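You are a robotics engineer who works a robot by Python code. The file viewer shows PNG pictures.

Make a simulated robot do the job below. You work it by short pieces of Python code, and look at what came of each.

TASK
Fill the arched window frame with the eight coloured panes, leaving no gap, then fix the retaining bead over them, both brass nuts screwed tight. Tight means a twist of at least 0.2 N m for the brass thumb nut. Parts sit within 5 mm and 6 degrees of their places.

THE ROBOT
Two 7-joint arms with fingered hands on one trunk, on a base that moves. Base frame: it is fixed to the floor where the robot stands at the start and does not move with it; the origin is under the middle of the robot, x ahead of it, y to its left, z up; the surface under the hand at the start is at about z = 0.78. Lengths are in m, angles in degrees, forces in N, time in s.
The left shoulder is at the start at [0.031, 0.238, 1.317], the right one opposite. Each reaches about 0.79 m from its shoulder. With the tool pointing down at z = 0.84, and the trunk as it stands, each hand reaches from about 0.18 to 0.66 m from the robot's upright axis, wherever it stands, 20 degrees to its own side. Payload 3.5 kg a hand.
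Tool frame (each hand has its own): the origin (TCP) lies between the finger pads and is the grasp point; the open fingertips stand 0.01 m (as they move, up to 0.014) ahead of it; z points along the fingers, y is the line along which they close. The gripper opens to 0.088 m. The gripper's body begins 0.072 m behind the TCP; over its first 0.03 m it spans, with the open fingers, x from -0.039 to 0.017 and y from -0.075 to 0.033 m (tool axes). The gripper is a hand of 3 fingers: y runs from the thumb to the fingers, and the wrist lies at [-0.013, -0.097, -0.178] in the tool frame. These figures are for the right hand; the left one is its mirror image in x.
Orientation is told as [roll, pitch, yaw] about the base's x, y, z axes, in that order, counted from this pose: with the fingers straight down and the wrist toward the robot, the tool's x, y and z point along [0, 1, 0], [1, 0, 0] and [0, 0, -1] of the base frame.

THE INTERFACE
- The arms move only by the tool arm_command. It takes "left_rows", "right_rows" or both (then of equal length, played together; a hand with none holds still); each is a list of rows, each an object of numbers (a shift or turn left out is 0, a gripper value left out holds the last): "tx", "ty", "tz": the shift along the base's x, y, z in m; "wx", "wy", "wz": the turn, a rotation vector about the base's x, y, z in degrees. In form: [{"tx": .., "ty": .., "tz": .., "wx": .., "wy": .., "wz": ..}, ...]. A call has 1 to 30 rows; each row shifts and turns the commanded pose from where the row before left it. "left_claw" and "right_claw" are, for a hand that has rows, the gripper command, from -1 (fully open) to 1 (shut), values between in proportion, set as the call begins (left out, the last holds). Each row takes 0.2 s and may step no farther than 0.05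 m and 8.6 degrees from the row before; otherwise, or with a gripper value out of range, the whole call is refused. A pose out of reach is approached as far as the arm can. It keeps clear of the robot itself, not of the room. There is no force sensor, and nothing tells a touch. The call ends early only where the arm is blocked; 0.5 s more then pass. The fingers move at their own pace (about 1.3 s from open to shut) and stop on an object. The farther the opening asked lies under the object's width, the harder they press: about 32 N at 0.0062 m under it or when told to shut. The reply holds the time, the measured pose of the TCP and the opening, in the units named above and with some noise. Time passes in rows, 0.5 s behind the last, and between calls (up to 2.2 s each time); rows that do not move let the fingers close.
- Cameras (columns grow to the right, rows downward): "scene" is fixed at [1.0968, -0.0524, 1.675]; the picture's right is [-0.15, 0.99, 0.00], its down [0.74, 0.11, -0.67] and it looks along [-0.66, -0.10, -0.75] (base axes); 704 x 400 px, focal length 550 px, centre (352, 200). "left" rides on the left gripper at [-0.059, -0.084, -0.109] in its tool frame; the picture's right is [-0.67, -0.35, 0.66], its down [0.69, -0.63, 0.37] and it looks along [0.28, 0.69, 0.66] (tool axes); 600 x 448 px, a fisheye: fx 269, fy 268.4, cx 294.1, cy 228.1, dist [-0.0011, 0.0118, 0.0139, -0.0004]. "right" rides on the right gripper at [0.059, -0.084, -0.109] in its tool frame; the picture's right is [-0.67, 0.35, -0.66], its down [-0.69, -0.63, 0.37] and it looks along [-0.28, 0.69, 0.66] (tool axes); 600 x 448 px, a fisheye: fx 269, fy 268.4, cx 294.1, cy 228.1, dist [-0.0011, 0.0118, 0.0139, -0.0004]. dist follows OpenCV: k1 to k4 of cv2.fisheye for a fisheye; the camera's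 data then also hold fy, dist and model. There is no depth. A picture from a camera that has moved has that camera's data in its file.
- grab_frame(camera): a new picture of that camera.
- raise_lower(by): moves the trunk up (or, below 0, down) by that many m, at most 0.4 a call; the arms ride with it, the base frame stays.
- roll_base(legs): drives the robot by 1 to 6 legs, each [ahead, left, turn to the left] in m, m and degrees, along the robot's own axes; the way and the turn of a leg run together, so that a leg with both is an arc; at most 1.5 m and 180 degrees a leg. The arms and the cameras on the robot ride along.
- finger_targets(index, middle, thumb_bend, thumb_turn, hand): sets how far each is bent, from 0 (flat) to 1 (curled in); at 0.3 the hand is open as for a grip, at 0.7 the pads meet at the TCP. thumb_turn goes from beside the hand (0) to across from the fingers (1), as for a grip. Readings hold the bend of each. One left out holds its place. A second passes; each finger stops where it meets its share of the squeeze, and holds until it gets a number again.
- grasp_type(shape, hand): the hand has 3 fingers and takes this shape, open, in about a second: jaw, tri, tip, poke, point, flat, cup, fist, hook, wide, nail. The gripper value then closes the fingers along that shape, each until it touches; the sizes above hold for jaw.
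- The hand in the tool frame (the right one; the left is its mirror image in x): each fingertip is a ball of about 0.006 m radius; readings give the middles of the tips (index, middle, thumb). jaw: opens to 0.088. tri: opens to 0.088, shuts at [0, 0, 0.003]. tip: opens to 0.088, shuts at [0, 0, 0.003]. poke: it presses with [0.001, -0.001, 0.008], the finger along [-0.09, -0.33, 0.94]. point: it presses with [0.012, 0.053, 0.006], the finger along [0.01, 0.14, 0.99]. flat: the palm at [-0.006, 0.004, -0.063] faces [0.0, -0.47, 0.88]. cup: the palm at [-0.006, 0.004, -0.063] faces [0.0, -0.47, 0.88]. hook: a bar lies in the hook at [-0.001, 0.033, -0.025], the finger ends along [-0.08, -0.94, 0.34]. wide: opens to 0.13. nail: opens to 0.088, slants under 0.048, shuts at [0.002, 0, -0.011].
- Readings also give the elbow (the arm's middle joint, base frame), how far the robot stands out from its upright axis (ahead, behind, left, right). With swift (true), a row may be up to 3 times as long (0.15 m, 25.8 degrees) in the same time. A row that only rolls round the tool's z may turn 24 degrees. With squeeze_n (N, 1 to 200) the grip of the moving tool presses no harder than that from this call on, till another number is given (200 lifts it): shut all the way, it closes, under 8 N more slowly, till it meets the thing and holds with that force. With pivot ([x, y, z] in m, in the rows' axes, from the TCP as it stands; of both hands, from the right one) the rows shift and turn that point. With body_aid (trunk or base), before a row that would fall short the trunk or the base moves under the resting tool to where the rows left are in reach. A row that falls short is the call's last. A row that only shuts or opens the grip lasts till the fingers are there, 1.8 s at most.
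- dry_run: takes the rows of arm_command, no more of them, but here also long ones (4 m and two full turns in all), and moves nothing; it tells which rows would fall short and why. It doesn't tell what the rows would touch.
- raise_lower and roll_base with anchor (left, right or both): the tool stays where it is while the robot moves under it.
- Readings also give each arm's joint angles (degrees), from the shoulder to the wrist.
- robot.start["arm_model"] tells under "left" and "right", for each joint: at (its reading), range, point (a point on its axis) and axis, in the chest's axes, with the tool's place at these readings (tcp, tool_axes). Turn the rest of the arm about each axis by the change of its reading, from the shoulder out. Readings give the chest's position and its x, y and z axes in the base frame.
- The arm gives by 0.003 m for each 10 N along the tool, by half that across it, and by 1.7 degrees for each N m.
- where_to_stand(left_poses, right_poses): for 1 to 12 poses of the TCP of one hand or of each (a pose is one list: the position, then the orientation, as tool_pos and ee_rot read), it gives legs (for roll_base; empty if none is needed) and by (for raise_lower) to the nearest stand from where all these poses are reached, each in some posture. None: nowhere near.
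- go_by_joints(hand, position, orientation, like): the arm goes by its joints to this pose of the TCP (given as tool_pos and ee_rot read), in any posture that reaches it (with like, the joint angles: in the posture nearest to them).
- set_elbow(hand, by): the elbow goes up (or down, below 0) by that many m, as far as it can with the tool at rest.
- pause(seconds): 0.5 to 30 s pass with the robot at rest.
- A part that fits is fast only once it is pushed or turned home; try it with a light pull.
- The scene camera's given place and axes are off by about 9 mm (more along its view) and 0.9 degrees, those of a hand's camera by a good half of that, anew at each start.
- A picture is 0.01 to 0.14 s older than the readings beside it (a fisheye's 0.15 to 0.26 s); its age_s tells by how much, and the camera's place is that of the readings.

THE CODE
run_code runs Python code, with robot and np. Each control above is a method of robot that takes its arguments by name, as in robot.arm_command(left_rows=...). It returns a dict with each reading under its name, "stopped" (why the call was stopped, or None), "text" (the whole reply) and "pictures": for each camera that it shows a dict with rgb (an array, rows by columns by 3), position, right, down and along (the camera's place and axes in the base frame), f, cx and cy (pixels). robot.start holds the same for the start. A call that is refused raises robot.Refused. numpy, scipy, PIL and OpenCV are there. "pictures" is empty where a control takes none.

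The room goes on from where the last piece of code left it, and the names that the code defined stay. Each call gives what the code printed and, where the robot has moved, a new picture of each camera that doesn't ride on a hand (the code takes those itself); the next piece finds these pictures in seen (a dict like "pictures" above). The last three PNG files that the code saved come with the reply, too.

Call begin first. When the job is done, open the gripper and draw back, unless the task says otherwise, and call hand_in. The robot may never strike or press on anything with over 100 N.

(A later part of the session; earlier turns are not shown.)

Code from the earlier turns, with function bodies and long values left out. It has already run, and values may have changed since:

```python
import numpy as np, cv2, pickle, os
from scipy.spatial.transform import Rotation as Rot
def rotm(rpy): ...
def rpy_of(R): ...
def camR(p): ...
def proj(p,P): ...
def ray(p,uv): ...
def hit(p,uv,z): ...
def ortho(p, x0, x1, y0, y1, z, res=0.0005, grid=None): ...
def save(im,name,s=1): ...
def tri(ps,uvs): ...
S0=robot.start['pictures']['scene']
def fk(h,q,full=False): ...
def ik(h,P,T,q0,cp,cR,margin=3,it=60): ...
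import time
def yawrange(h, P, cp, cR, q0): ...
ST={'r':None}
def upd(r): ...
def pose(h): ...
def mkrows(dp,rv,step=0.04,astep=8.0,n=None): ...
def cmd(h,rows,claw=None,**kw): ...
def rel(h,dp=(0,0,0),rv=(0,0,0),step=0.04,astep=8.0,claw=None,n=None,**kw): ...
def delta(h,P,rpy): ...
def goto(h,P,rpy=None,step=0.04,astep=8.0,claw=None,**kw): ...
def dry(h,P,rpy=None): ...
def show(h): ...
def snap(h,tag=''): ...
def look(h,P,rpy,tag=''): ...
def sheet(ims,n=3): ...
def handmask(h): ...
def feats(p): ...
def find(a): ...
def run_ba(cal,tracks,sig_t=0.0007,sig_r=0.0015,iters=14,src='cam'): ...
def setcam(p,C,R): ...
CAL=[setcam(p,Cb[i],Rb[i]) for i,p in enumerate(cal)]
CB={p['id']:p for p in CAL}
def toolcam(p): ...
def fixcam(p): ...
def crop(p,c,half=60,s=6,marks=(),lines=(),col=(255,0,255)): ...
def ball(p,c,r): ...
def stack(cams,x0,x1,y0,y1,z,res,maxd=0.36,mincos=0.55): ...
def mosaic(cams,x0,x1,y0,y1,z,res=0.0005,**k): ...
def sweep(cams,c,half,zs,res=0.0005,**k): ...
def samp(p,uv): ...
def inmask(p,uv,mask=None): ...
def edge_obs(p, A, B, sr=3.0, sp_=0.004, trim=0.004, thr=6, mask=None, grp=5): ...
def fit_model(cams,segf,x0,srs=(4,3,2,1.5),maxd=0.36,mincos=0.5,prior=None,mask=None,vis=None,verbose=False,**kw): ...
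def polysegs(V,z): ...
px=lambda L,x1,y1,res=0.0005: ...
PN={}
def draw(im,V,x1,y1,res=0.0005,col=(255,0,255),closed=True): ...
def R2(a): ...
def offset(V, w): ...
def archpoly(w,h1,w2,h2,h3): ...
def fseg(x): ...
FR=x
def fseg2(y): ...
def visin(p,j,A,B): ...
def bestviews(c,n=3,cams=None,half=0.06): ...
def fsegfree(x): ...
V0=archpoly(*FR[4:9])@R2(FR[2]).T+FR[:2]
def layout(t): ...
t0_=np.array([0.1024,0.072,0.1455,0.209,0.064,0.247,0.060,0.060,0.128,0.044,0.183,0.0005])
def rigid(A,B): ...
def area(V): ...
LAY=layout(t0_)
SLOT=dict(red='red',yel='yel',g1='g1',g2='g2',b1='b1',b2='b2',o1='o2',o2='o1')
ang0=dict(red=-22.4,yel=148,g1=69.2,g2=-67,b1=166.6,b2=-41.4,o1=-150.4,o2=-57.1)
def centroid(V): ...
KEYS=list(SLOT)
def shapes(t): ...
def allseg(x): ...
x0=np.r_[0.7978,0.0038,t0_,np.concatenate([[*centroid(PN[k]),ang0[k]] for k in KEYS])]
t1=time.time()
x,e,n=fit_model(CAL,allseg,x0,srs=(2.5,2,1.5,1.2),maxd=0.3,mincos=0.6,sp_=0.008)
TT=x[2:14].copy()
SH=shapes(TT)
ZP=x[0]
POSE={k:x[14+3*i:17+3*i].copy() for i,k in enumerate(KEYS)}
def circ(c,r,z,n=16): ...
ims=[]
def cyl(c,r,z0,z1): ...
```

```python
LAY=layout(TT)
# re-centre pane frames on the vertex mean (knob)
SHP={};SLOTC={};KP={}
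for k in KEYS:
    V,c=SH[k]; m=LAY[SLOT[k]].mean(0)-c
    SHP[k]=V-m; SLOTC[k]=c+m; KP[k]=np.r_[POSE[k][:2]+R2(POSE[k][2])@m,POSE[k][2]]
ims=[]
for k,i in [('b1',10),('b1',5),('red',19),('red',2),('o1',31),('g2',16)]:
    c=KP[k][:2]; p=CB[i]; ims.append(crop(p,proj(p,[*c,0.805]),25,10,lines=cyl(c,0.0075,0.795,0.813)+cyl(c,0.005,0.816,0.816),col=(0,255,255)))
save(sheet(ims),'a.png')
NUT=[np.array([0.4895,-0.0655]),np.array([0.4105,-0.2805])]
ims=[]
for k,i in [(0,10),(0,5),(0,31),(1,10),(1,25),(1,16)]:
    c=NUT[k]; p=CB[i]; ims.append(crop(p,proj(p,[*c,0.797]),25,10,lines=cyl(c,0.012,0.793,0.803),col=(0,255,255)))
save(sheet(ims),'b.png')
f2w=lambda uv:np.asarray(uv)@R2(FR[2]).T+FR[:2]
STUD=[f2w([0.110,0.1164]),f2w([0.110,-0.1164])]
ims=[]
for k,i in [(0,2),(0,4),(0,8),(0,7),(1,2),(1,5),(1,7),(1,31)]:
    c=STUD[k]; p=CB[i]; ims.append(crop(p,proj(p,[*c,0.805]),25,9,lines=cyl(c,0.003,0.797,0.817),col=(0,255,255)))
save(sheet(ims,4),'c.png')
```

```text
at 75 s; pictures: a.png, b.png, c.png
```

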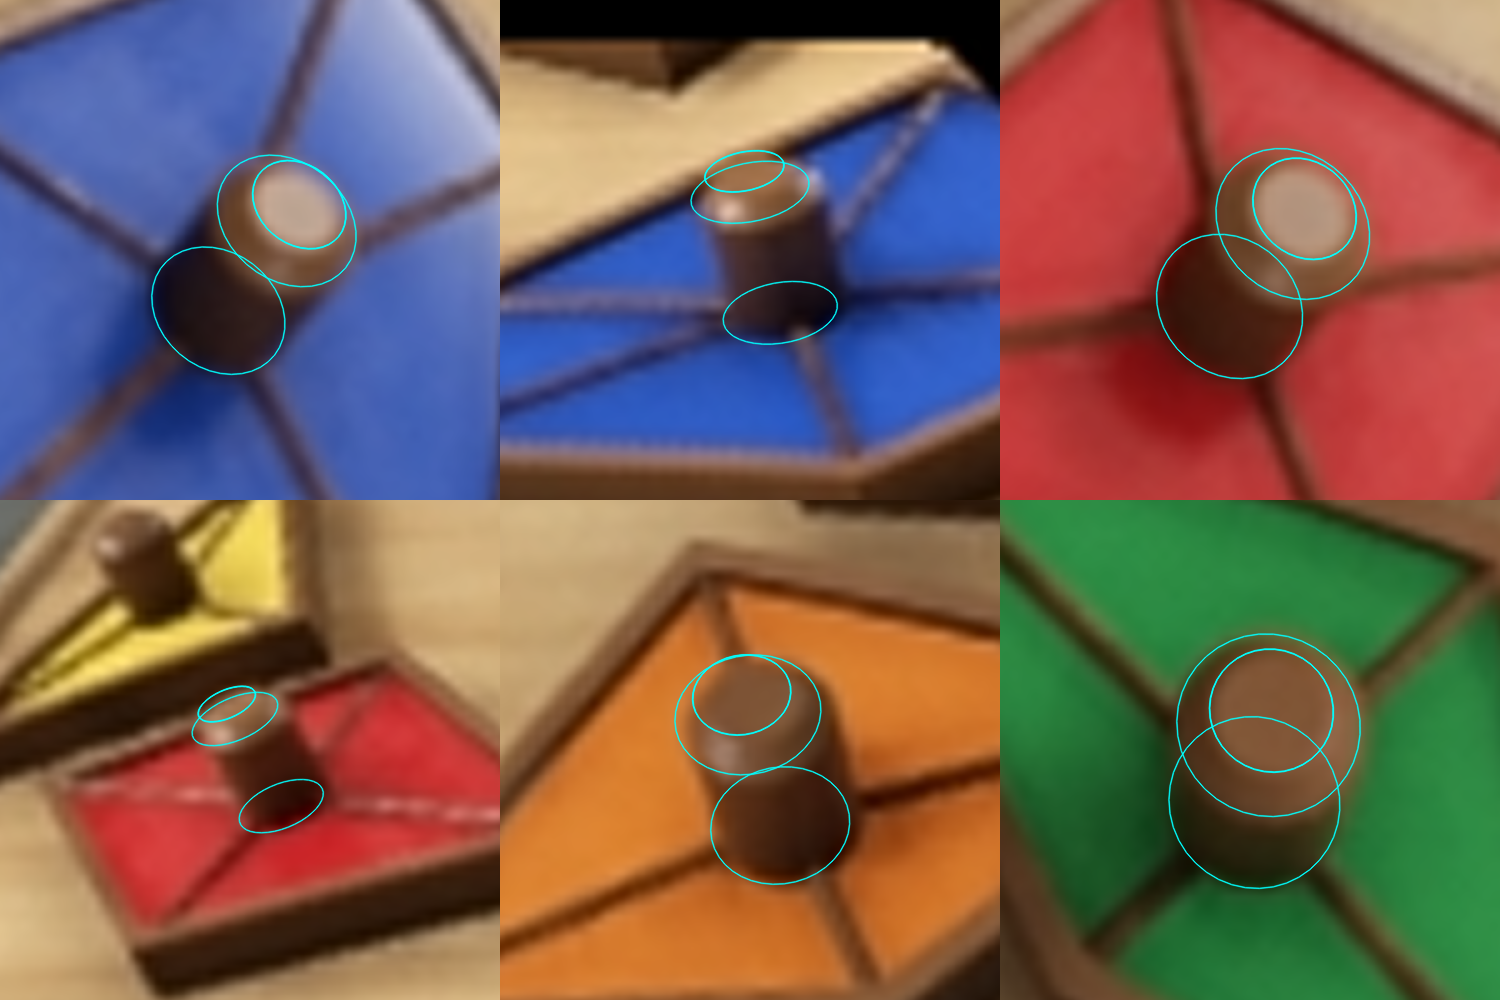

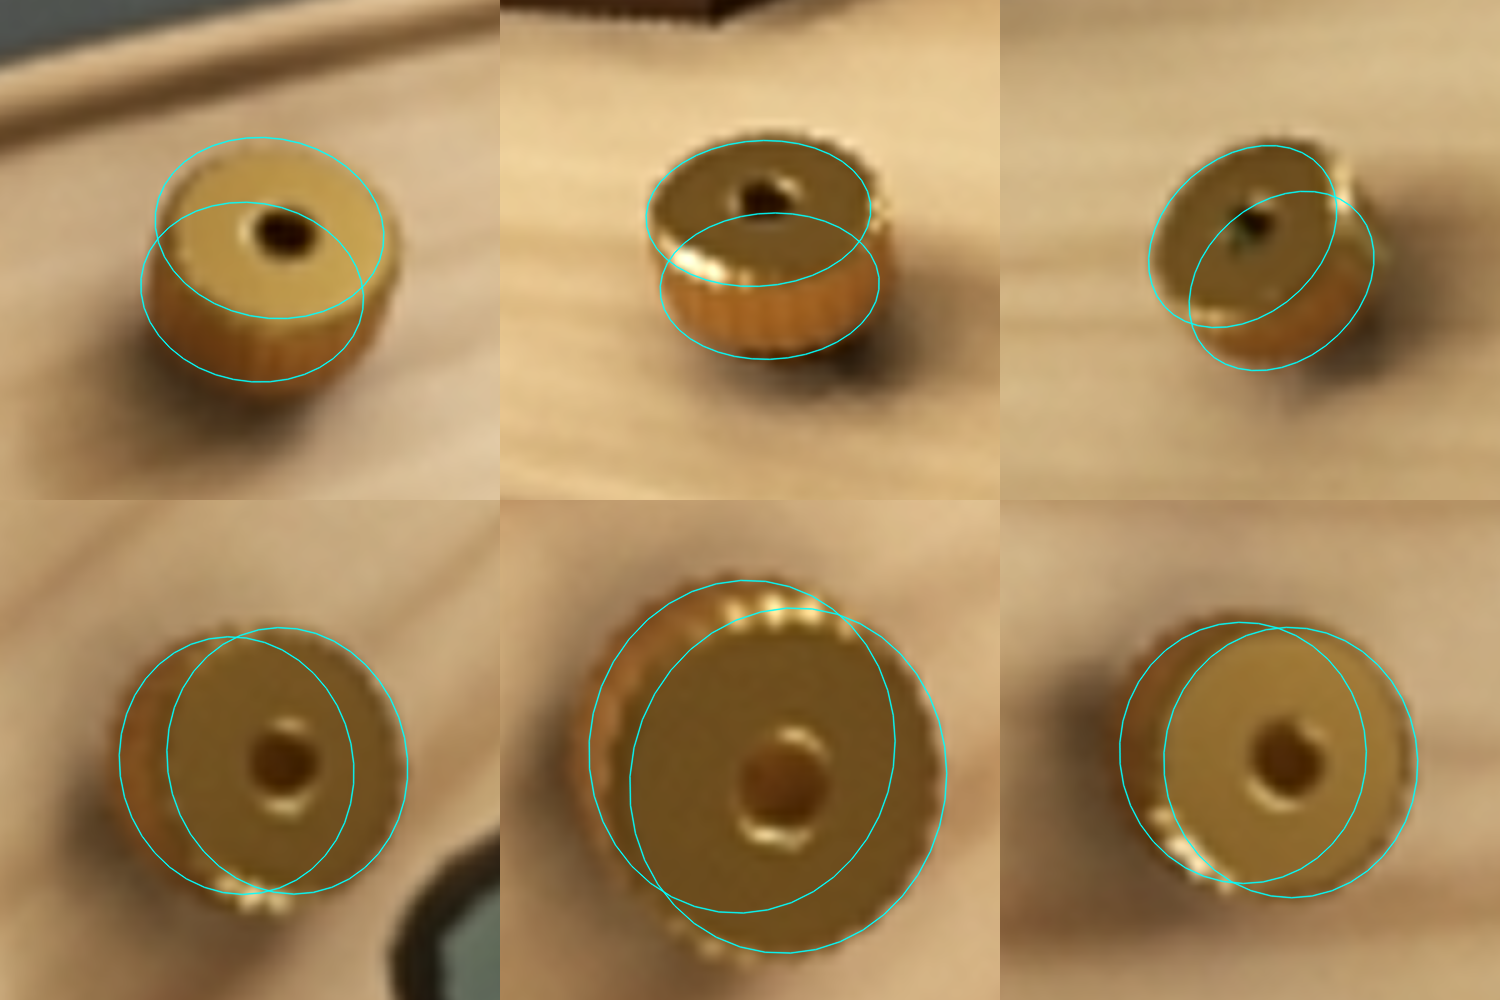

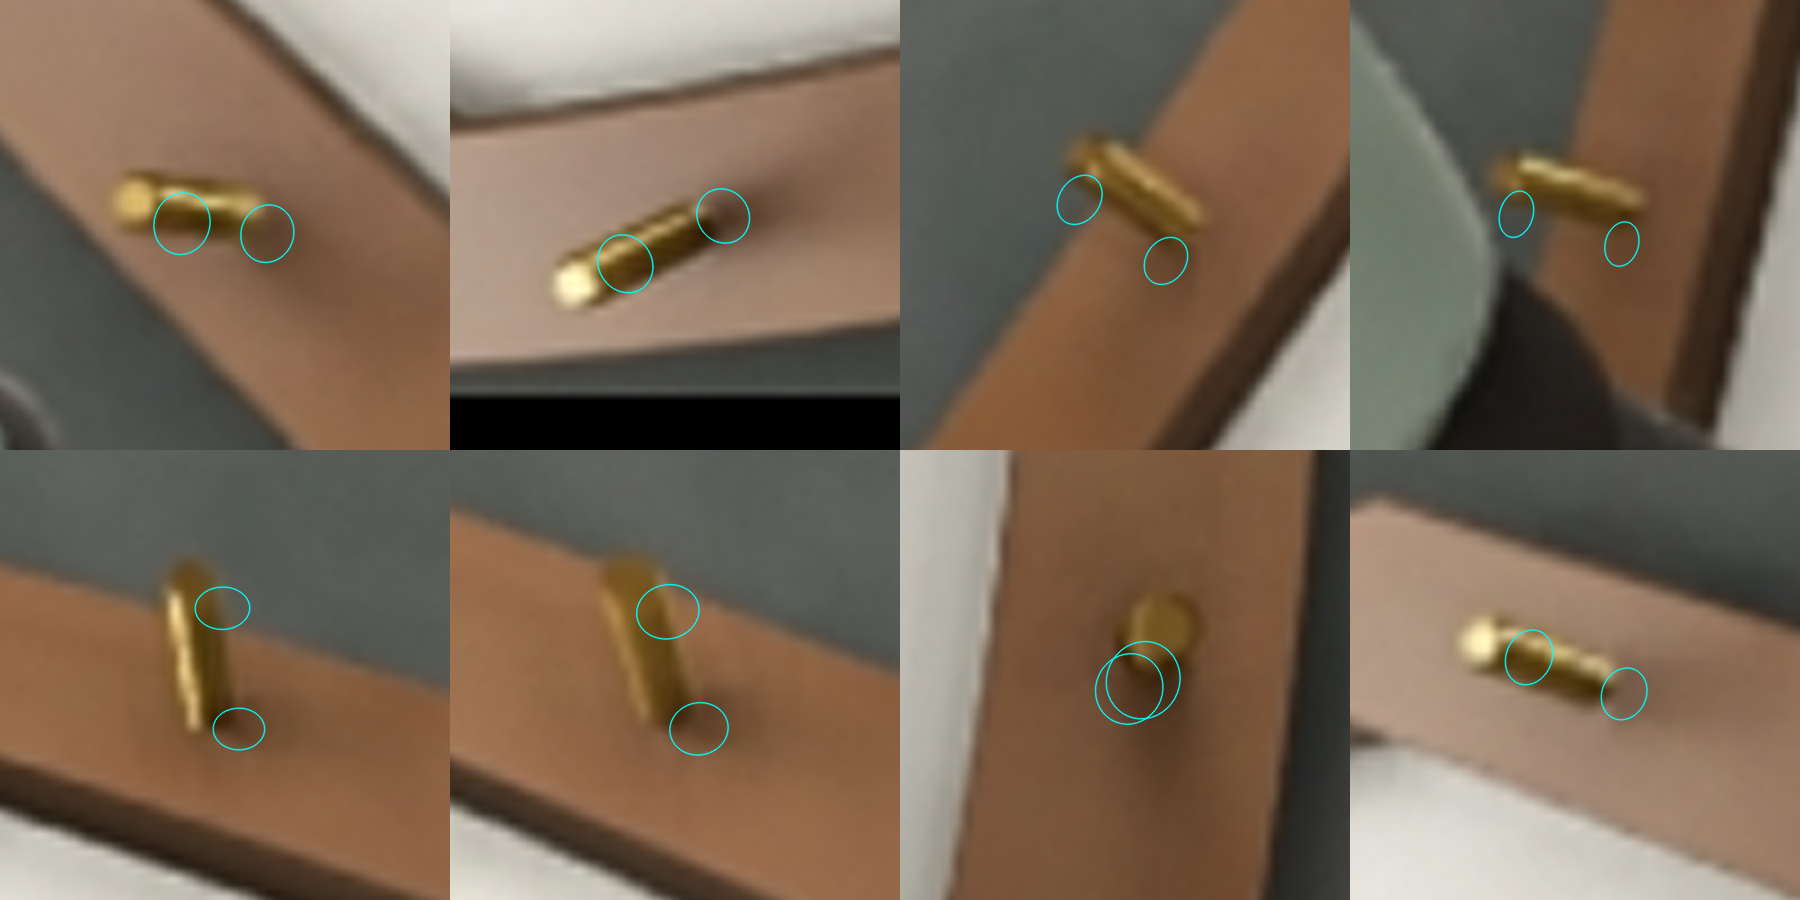

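```python
S=seen['scene'] if 'scene' in seen else S0
for n,uv,z in [('drawers',(575,207),0),('drawers2',(704,243),0),('fan',(250,105),0),('fanR',(279,88),0),('heater',(170,87),0),('tbl1',(179,119),0.78),('tbl2',(671,271),0.78),('tbl3',(3,298),0.78)]:
    print(n,hit(S0,np.array(uv,float),z))
a=look('left',(0.30,0.33,0.97),[0,0,-80],'room')
b=look('left',(0.30,0.33,0.97),[0,20,-110],'room')
save(sheet([q['rgb'] for q in (a,b) if q is not None],2),'a.png',1.5)
```

```text
drawers [-0.4779  0.6196  0.    ]
drawers2 [-0.3644  1.0852  0.    ]
fan [-0.9141 -0.8558  0.    ]
fanR [-1.0663 -0.7493  0.    ]
heater [-0.9925 -1.2902  0.    ]
tbl1 [ 0.1031 -0.6429  0.78  ]
tbl2 [0.398 0.473 0.78 ]
tbl3 [ 0.6506 -0.7848  0.78  ]
left [0.304, 0.3294, 0.9683] [0.4, 0.1, -79.8] w 0.0878 q [-7.1, 95.5, -3.6, 123.2, 136.7, -61.9, -46.9] elb [0.0537, 0.5397, 1.2237] t 78.3
left [0.2978, 0.3288, 0.9707] [-0.1, 20.0, -110.0] w 0.0878 q [24.1, 88.9, -25.5, 129.4, 128.3, -92.7, -37.6] elb [0.1113, 0.5378, 1.1984] t 81.0
at 81 s; pictures: scene, a.png
```

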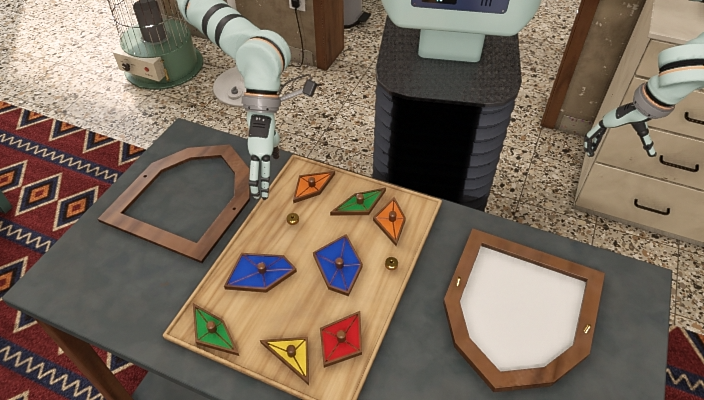

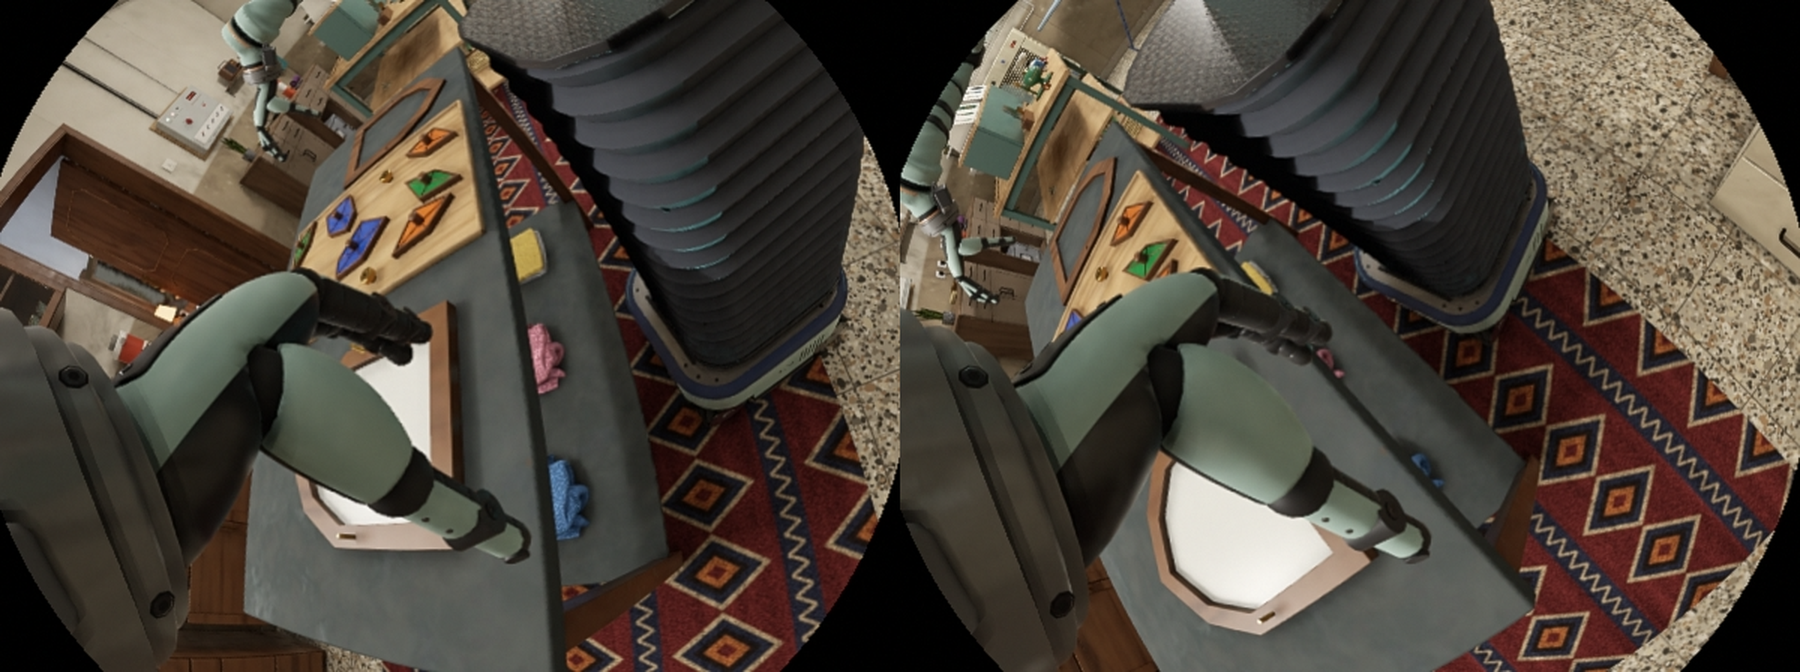

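```python
fa,fb=fixcam(a),fixcam(b)
save(np.hstack([ortho(q,-0.35,0.55,-0.6,0.6,0.2,0.0015,0.1) for q in (fa,fb)]),'a.png')
save(np.hstack([ortho(q,-0.35,0.55,-0.6,0.6,0.78,0.0015,0.1) for q in (fa,fb)]),'b.png')
print(tri([fa,fb],[np.array([670,553])/1.5,np.array([1527-900,461])/1.5]))
print(tri([fa,fb],[np.array([575,202])/1.5,np.array([1263-900,221])/1.5]))
print(tri([fa,fb],[np.array([628,285])/1.5,np.array([1357-900,255])/1.5]))
print(tri([fa,fb],[np.array([710,404])/1.5,np.array([1465-900,330])/1.5]))
print(tri([fa,fb],[np.array([465,35])/1.5,np.array([1125-900,92])/1.5]))
print(tri([fa,fb],[np.array([540,70])/1.5,np.array([1215-900,108])/1.5]))
```

```text
(array([0.4063, 0.4167, 0.169 ]), [0.3540337001780368, 0.3257320927220669])
(array([ 0.0679, -1.7444, -0.8887]), [1.6335182336684189, 1.5934919771504235])
(array([0.2059, 0.0803, 0.616 ]), [4.808913026017247, 4.549129999897405])
(array([0.3112, 0.7856, 2.6191]), [2792.653114613426, 5654.7674053270075])
(array([ 0.1588, -0.0883,  0.9477]), [4.210328332456214, 4.2081477133095415])
(array([ 0.1309, -0.0261,  0.8717]), [0.22389048486908533, 0.2196572940172183])
at 81 s; pictures: a.png, b.png
```

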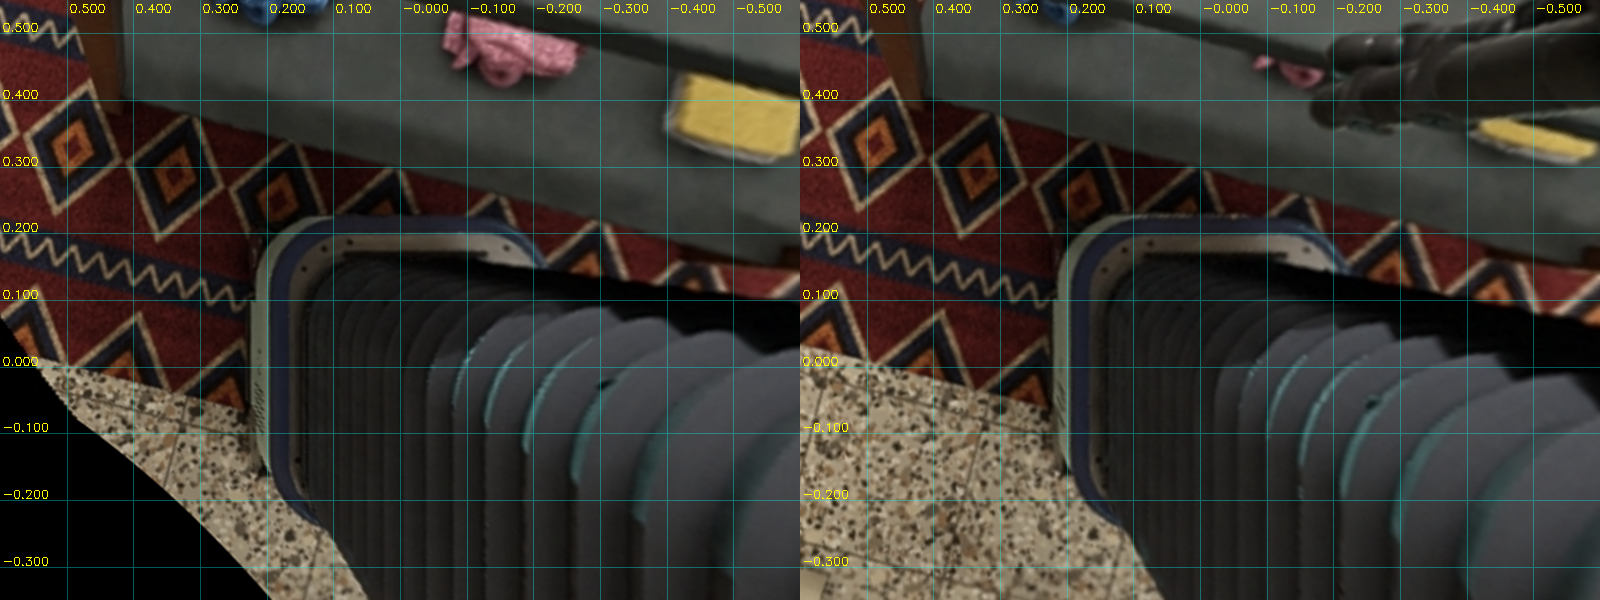

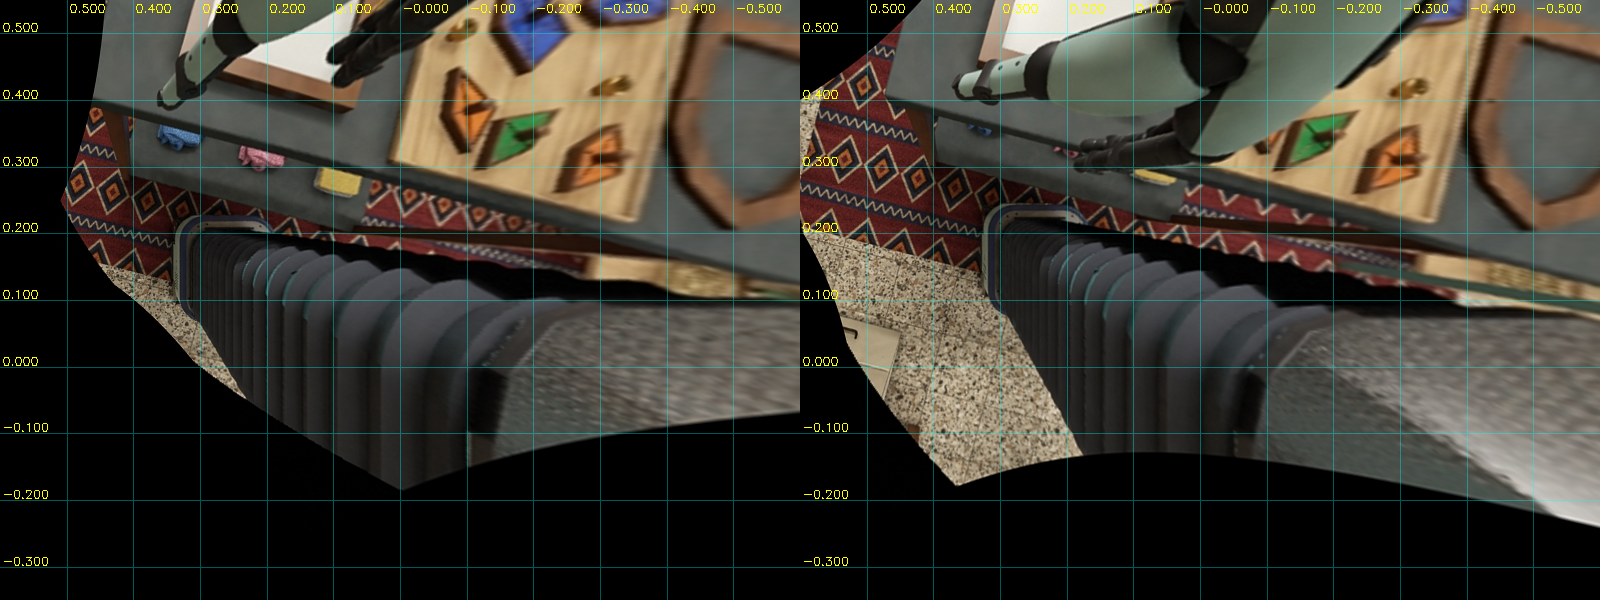

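```python
goto('left',(0.40,0.30,1.0),[0,0,-50]); goto('left',(0.45,0.26,1.0),[0,0,0])
goto('right',(0.38,-0.32,1.02),[0,0,0])
HD=-14.3
def base_to(Yp,Xp=-0.005):
    x,y,hd=ST['r']['robot x, y, heading']
    tgt=R2(HD)@np.array([Xp,Yp]); d=R2(hd).T@(tgt-[x,y])
    r=upd(robot.roll_base(legs=[[float(d[0]),float(d[1]),float(HD-hd)]]))
    if r['stopped']: print('STOPPED',r['stopped'])
    x,y,hd=r['robot x, y, heading']; print('base',r['robot x, y, heading'],'table frame',R2(HD).T@[x,y]); return r
r=upd(robot.roll_base(legs=[[-0.005,0,HD]])); print(r['text'])
r=upd(robot.raise_lower(by=-0.08)); print(r['text'])
```

```text
time: 88.9
left_tool_pos: [0.5002, 0.1386, 0.9992]
left_ee_rot: [-0.2, 0.0, -14.7]
left_gripper_width: 0.0878
left_shape: jaw
left_bend: [0.3, 0.3, 0.3, 0.97]
left_fingertips: [[-0.005, 0.0492, 0.0016], [0.0093, 0.05, 0.0033], [-0.0002, -0.05, 0.001]]
left_joint angles: [43.3, 74.2, -38.5, 127.9, 76.1, -89.9, 88.5]
left_elbow: [0.2988, 0.4414, 1.1548]
right_tool_pos: [0.2836, -0.4094, 1.0217]
right_ee_rot: [0.0, 0.0, -14.7]
right_gripper_width: 0.0875
right_shape: jaw
right_bend: [0.3, 0.3, 0.3, 0.97]
right_fingertips: [[0.0044, 0.0491, 0.0018], [-0.0086, 0.0496, 0.0032], [-0.0007, -0.0497, 0.0013]]
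right_joint angles: [24.3, 103.3, -26.8, 139.3, 75.5, -64.1, 83.8]
right_elbow: [-0.0547, -0.5353, 1.2686]
trunk travel left (down, up): [-0.28, 0.175]
robot x, y, heading: [-0.0026, -0.0005, -14.6]
stands out: [0.519, 0.245, 0.573, 0.606]
chest position: [-0.0074, 0.0011, 1.2101]
chest axes: [[0.9643, -0.2506, -0.0851], [0.2515, 0.9678, 0.0002], [0.0823, -0.0216, 0.9964]]
time: 90.4
left_tool_pos: [0.5005, 0.1392, 0.921]
left_ee_rot: [-0.1, 0.0, -14.7]
left_gripper_width: 0.0878
left_shape: jaw
left_bend: [0.3, 0.3, 0.3, 0.97]
left_fingertips: [[-0.005, 0.0492, 0.0016], [0.0093, 0.05, 0.0033], [-0.0002, -0.05, 0.001]]
left_joint angles: [47.9, 81.8, -39.7, 134.4, 76.4, -87.5, 93.3]
left_elbow: [0.317, 0.4499, 1.1008]
right_tool_pos: [0.2828, -0.4075, 0.9429]
right_ee_rot: [-0.1, 0.0, -14.7]
right_gripper_width: 0.0875
right_shape: jaw
right_bend: [0.3, 0.3, 0.3, 0.97]
right_fingertips: [[0.0044, 0.0491, 0.0018], [-0.0086, 0.0496, 0.0032], [-0.0007, -0.0497, 0.0013]]
right_joint angles: [14.5, 122.6, -19.2, 144.0, 66.1, -45.5, 92.5]
right_elbow: [-0.0317, -0.5085, 1.2702]
trunk travel left (down, up): [-0.2, 0.255]
robot x, y, heading: [-0.0026, -0.0005, -14.5]
stands out: [0.517, 0.245, 0.579, 0.575]
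chest position: [0.0175, -0.0051, 1.1278]
chest axes: [[0.9536, -0.247, -0.1721], [0.2507, 0.9681, -0.0004], [0.1667, -0.0428, 0.9851]]
at 90 s; pictures: scene
```

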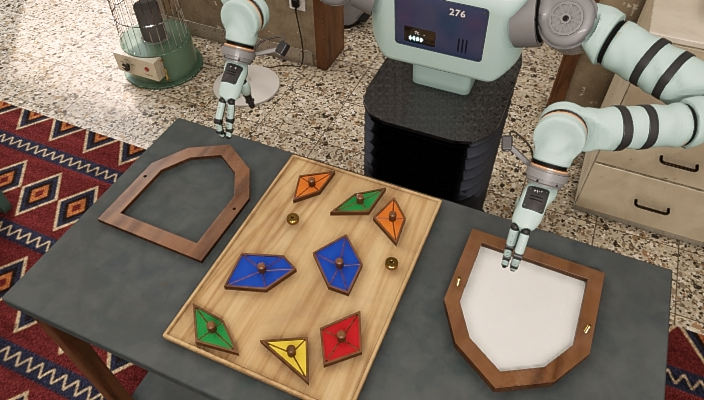

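```python
r=ST['r']; CP0=np.array(r['chest position']); CR0=np.array(r['chest axes']).T; B0=np.array(r['robot x, y, heading'][:2])
eY=R2(HD)@np.array([0,1.])
def chest_at(Yp): return CP0+np.r_[eY*(Yp-(R2(HD).T@B0)[1]),0],CR0
QL=[46,40,-25,90,55,-90,55]
def yr(h,P,Yp,margin=4):
    cp,cR=chest_at(Yp); best=None
    for y0 in (-14,-44,16,-74,46):
        q,e=ik(h,P,rotm([0,0,y0]),QL,cp,cR,it=80)
        if e<1e-3 and q[3]>15: best=(y0,q);break
    if best is None: return None
    out=[]
    for s in (-1,1):
        y,q=best
        while abs(y)<200:
            q2,e=ik(h,P,rotm([0,0,y+s*10]),q,cp,cR,it=25)
            if e>1e-3 or q2[3]<15: break
            y+=s*10;q=q2
        out.append(y)
    return out
for k in KEYS:
    print(k,'turn',round((FR[2]-KP[k][2]+180)%360-180),'pick',[(Y,yr('left',[*KP[k][:2],0.81],Y)) for Y in (-0.4,-0.25,-0.1)],'place',[(Y,yr('left',[*f2w(SLOTC[k]),0.81],Y)) for Y in (-0.1,0.05,0.2)])
Z=dict(tx=0,ty=0,tz=0,wx=0,wy=0,wz=0)
for c in (0.0,0.25,0.5,0.66):
    r=cmd('left',[Z],c); print(c,r['left_gripper_width'],r['left_fingertips'],r['left_bend'],r['time'])
p=snap('left'); save(p['rgb'],'a.png',2)
```

```text
red turn 6 pick [(-0.4, [-34, 66]), (-0.25, [-74, 66]), (-0.1, [-84, 46])] place [(-0.1, [-204, 156]), (0.05, [-204, 116]), (0.2, [-204, 66])]
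yel turn -164 pick [(-0.4, [-14, 26]), (-0.25, [-44, 26]), (-0.1, [-24, -14])] place [(-0.1, [-204, 176]), (0.05, [-204, 86]), (0.2, [-204, 46])]
g1 turn -85 pick [(-0.4, [-24, 6]), (-0.25, None), (-0.1, None)] place [(-0.1, [-104, 96]), (0.05, [-204, 146]), (0.2, [-204, 86])]
g2 turn 51 pick [(-0.4, [-204, 106]), (-0.25, [-204, -34]), (-0.1, [-204, 36])] place [(-0.1, [-204, 146]), (0.05, [-204, 86]), (0.2, [-204, 56])]
b1 turn 177 pick [(-0.4, [-204, 146]), (-0.25, [-204, 116]), (-0.1, [-184, 66])] place [(-0.1, [-204, 166]), (0.05, [-204, 66]), (0.2, [-204, 36])]
b2 turn 25 pick [(-0.4, [-124, 106]), (-0.25, [-124, 76]), (-0.1, [-104, 26])] place [(-0.1, [-204, 76]), (0.05, [-204, 116]), (0.2, [-204, 66])]
o1 turn 136 pick [(-0.4, [-204, 186]), (-0.25, [-204, 86]), (-0.1, [-204, 56])] place [(-0.1, [-94, 126]), (0.05, [-144, 126]), (0.2, [-154, 96])]
o2 turn 41 pick [(-0.4, [-204, -34]), (-0.25, [-204, 46]), (-0.1, [-204, 16])] place [(-0.1, [-114, 136]), (0.05, [-154, 116]), (0.2, [-144, 76])]
0.0 0.0441 [[-0.0053, 0.0279, 0.0027], [0.009, 0.0278, 0.0027], [-0.0005, -0.029, 0.0021]] [0.5, 0.5, 0.5, 1.0] 92.6
0.25 0.0328 [[-0.0047, 0.0201, 0.0034], [0.0084, 0.0223, 0.0021], [0.0003, -0.0214, 0.0016]] [0.57, 0.55, 0.55, 1.0] 93.5
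0.5 0.0235 [[-0.005, 0.0152, 0.0034], [0.0089, 0.017, 0.0026], [0.0002, -0.016, 0.0012]] [0.62, 0.6, 0.59, 1.0] 94.6
0.66 0.017 [[-0.0056, 0.0094, 0.0017], [0.0089, 0.0125, 0.0022], [-0.0018, -0.0068, 0.0007]] [0.7, 0.65, 0.64, 1.0] 95.5
at 96 s; pictures: scene, a.png
```

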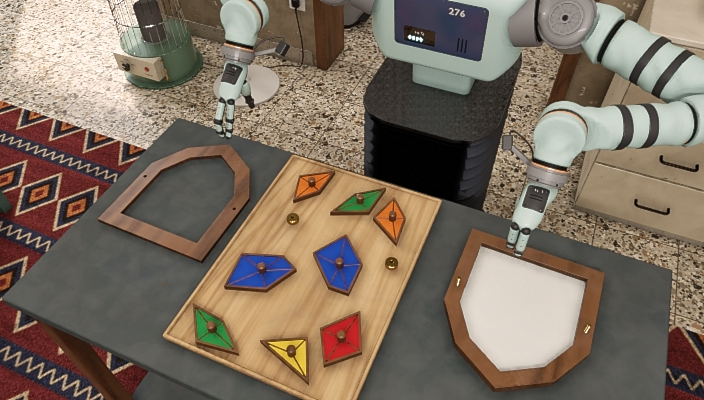

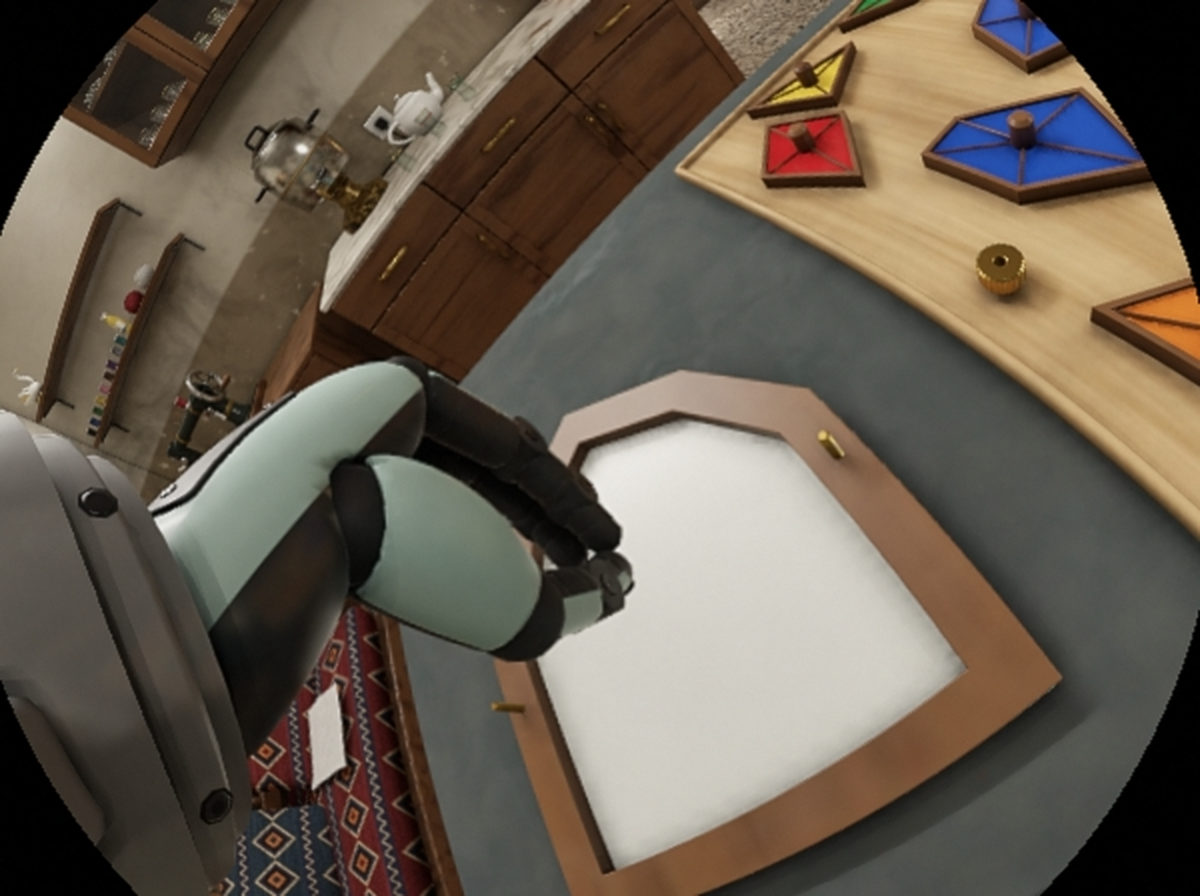

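```python
def fing(h): r=ST['r']; print(h,'w',r[h+'_gripper_width'],r[h+'_fingertips'],r[h+'_bend'])
upd(robot.pause(seconds=1)); fing('left')
FSEG=fseg(FR)
def movecam(p,d):
    R=camR(p); return setcam(p,p['position']+d[:3],Rot.from_rotvec(d[3:]).as_matrix()@R)
def tf(S,d,c):
    # shift d[:3], rotvec d[3:] about c
    return (S-c)@Rot.from_rotvec(d[3:]).as_matrix().T+c+d[:3]
p=fixcam(snap('left'))
c=np.r_[f2w([0.12,0]),0.797]
x,e,n=fit_model([p],lambda d:tf(FSEG,d,c),np.zeros(6),srs=(5,3,2,1.5),prior=lambda d:np.r_[d[:3]/0.003,d[3:]/0.003]); print(x[:3]*1000,np.degrees(x[3:]),e,n)
for c_ in (0.25,0.4,0.5,0.6,0.25):
    r=cmd('left',[Z],c_); fing('left'); upd(robot.pause(seconds=0.6)); fing('left')
```

```text
left w 0.0172 [[-0.0046, 0.0132, 0.0035], [0.0092, 0.0138, 0.0032], [0.001, -0.0136, 0.0023]] [0.64, 0.64, 0.63, 1.0]
[0.0507 0.2791 0.1356] [-0.1251  0.0558 -0.0085] 0.12357278603460072 286
left w 0.0338 [[-0.005, 0.0221, 0.0027], [0.009, 0.0218, 0.0035], [0.0002, -0.0232, 0.0021]] [0.56, 0.56, 0.55, 1.0]
left w 0.0339 [[-0.005, 0.0221, 0.0027], [0.009, 0.0218, 0.0035], [0.0002, -0.0232, 0.0021]] [0.56, 0.55, 0.55, 1.0]
left w 0.0265 [[-0.0055, 0.0188, 0.003], [0.01, 0.0193, 0.0033], [-0.0001, -0.0202, 0.0016]] [0.58, 0.58, 0.58, 1.0]
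left w 0.0264 [[-0.0055, 0.0188, 0.003], [0.01, 0.0193, 0.0033], [0.0002, -0.0199, 0.0039]] [0.58, 0.58, 0.58, 1.0]
left w 0.0231 [[-0.0047, 0.0168, 0.0024], [0.0085, 0.0171, 0.0034], [0.0001, -0.0155, 0.0016]] [0.6, 0.6, 0.6, 1.0]
left w 0.0236 [[-0.0047, 0.0168, 0.0024], [0.0085, 0.0171, 0.0034], [-0.0005, -0.0185, 0.0013]] [0.6, 0.6, 0.59, 1.0]
left w 0.0173 [[-0.0046, 0.0139, 0.003], [0.0093, 0.0141, 0.003], [-0.0002, -0.0133, 0.0015]] [0.64, 0.63, 0.63, 1.0]
left w 0.0178 [[-0.0049, 0.0146, 0.0034], [0.0085, 0.0151, 0.003], [0.001, -0.0145, 0.0022]] [0.63, 0.62, 0.62, 1.0]
left w 0.0331 [[-0.0045, 0.0221, 0.0035], [0.009, 0.0219, 0.003], [0.0003, -0.023, 0.0019]] [0.55, 0.55, 0.55, 1.0]
left w 0.0333 [[-0.0045, 0.0221, 0.0035], [0.009, 0.0219, 0.003], [0.0003, -0.023, 0.0019]] [0.55, 0.55, 0.55, 1.0]
at 104 s; pictures: scene
```

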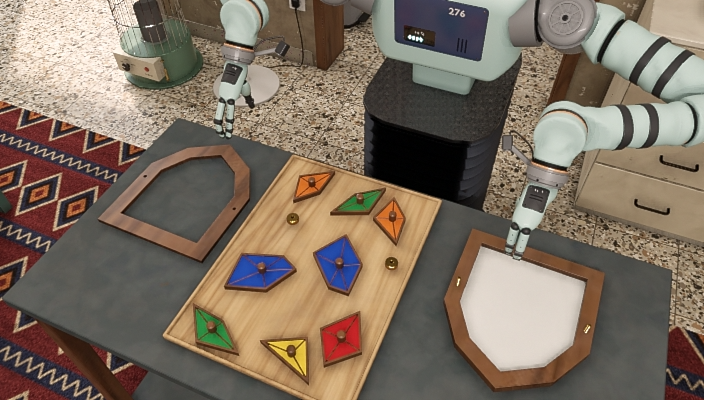

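```python
goto('right',(0.33,-0.47,1.0),[0,0,-40])
a=look('right',(0.30,-0.52,1.0),[0,0,-90],'room')
fa=fixcam(a)
save(a['rgb'],'a.png',2)
save(ortho(fa,-1.2,1.2,-2.6,0.0,0.0,0.003,0.2),'b.png')
```

```text
right [0.2971, -0.5215, 0.9993] [0.1, 0.4, -89.7] w 0.0875 q [-14.5, 136.4, 14.3, 119.0, 112.7, -86.7, 147.3] elb [0.0369, -0.471, 1.3133] t 108.5
at 108 s; pictures: scene, a.png, b.png
```

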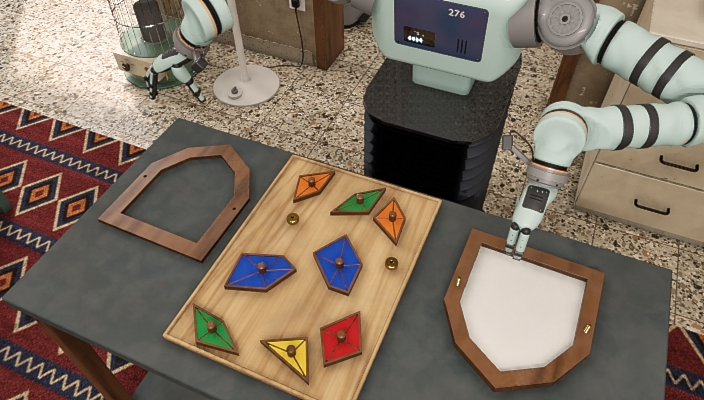

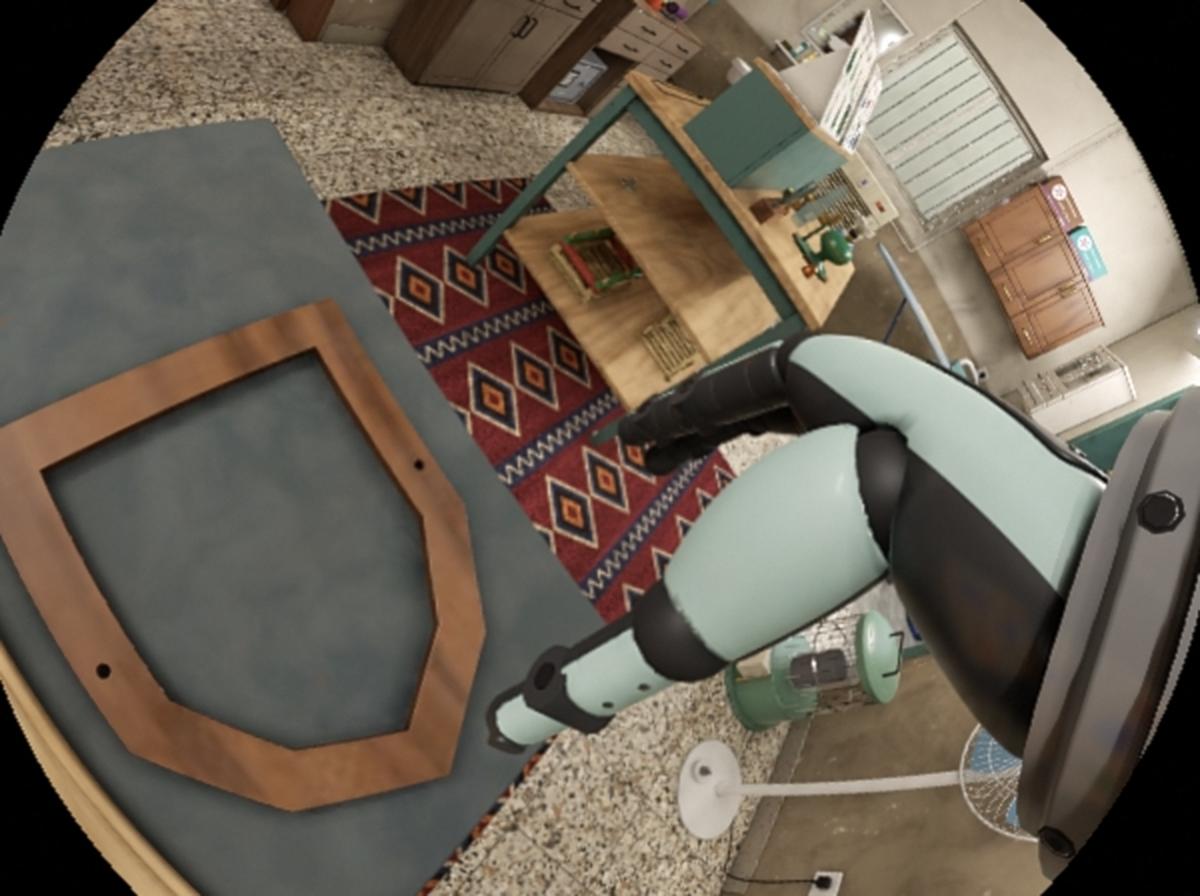

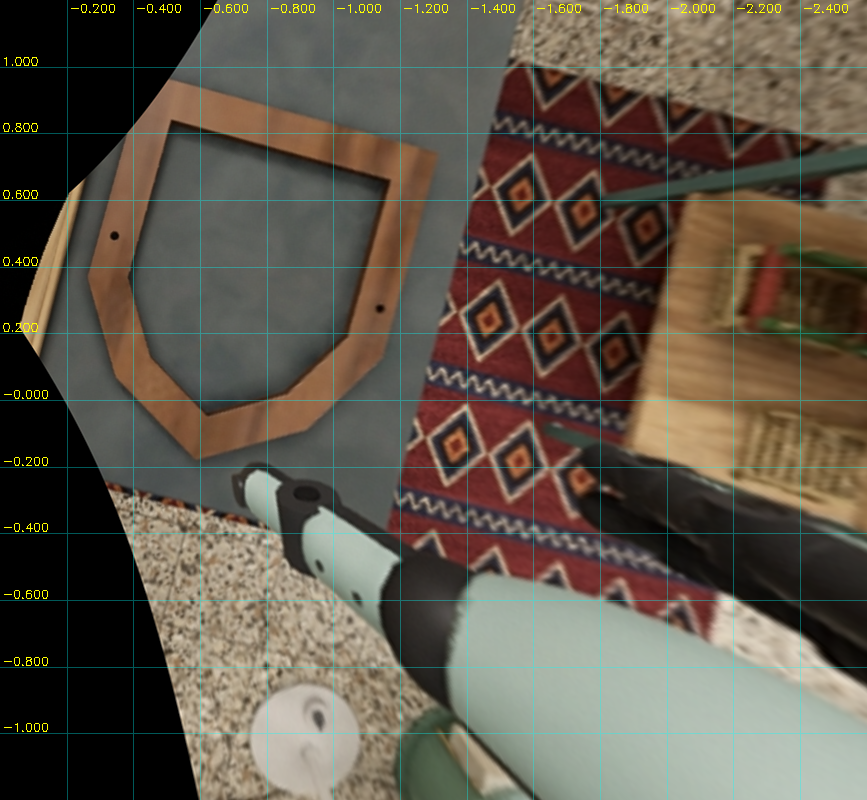

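```python
goto('right',(0.36,-0.46,0.98),[0,0,-14]); r=upd(robot.set_elbow(hand='right',by=-0.2)); show('right'); print(r['stopped'])
base_to(-0.2); show('left')
def paneseg(k,pose3=None):
    V=SHP[k]; return np.vstack([polysegs(V,0),polysegs(offset(V,0.00385),0)])
PSEG={k:paneseg(k) for k in KEYS}
def place3(S,x,y,z,yaw,tilt=(0,0)):
    R=Rot.from_rotvec([np.radians(tilt[0]),np.radians(tilt[1]),0]).as_matrix()@Rot.from_euler('z',yaw,degrees=True).as_matrix()
    return S@R.T+[x,y,z]
def segs_lines(S): return [A+np.linspace(0,1,8)[:,None]*(B-A) for A,B in S]
k='b2'; y=-40
goto('left',(*KP[k][:2],0.87),[0,0,y]); upd(robot.pause(seconds=0.5)); show('left')
p=fixcam(snap('left'))
save(crop(p,(380,250),200,3,lines=segs_lines(place3(PSEG[k],*KP[k][:2],ZP,KP[k][2])),col=(0,255,255)),'a.png')
```

```text
right [0.3594, -0.4603, 0.9826] [-0.2, -0.2, -14.5] w 0.0875 q [-48.9, 115.9, 54.8, 119.2, 89.9, -54.4, 66.8] elb [-0.0072, -0.5266, 1.2277] t 112.2
None
base [-0.0555, -0.1949, -14.4] table frame [-0.0056 -0.2026]
left [0.4466, -0.0548, 0.9215] [0.0, 0.1, -14.7] w 0.0333 q [48.0, 82.6, -39.3, 135.0, 77.0, -87.4, 93.4] elb [0.26, 0.2612, 1.1033] t 114.3
left [0.5406, -0.3061, 0.8724] [0.0, -0.2, -39.8] w 0.0332 q [70.5, 34.3, -52.9, 86.6, 68.5, -79.6, 59.2] elb [0.3647, 0.0349, 1.0161] t 116.7
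at 117 s; pictures: scene, a.png
```

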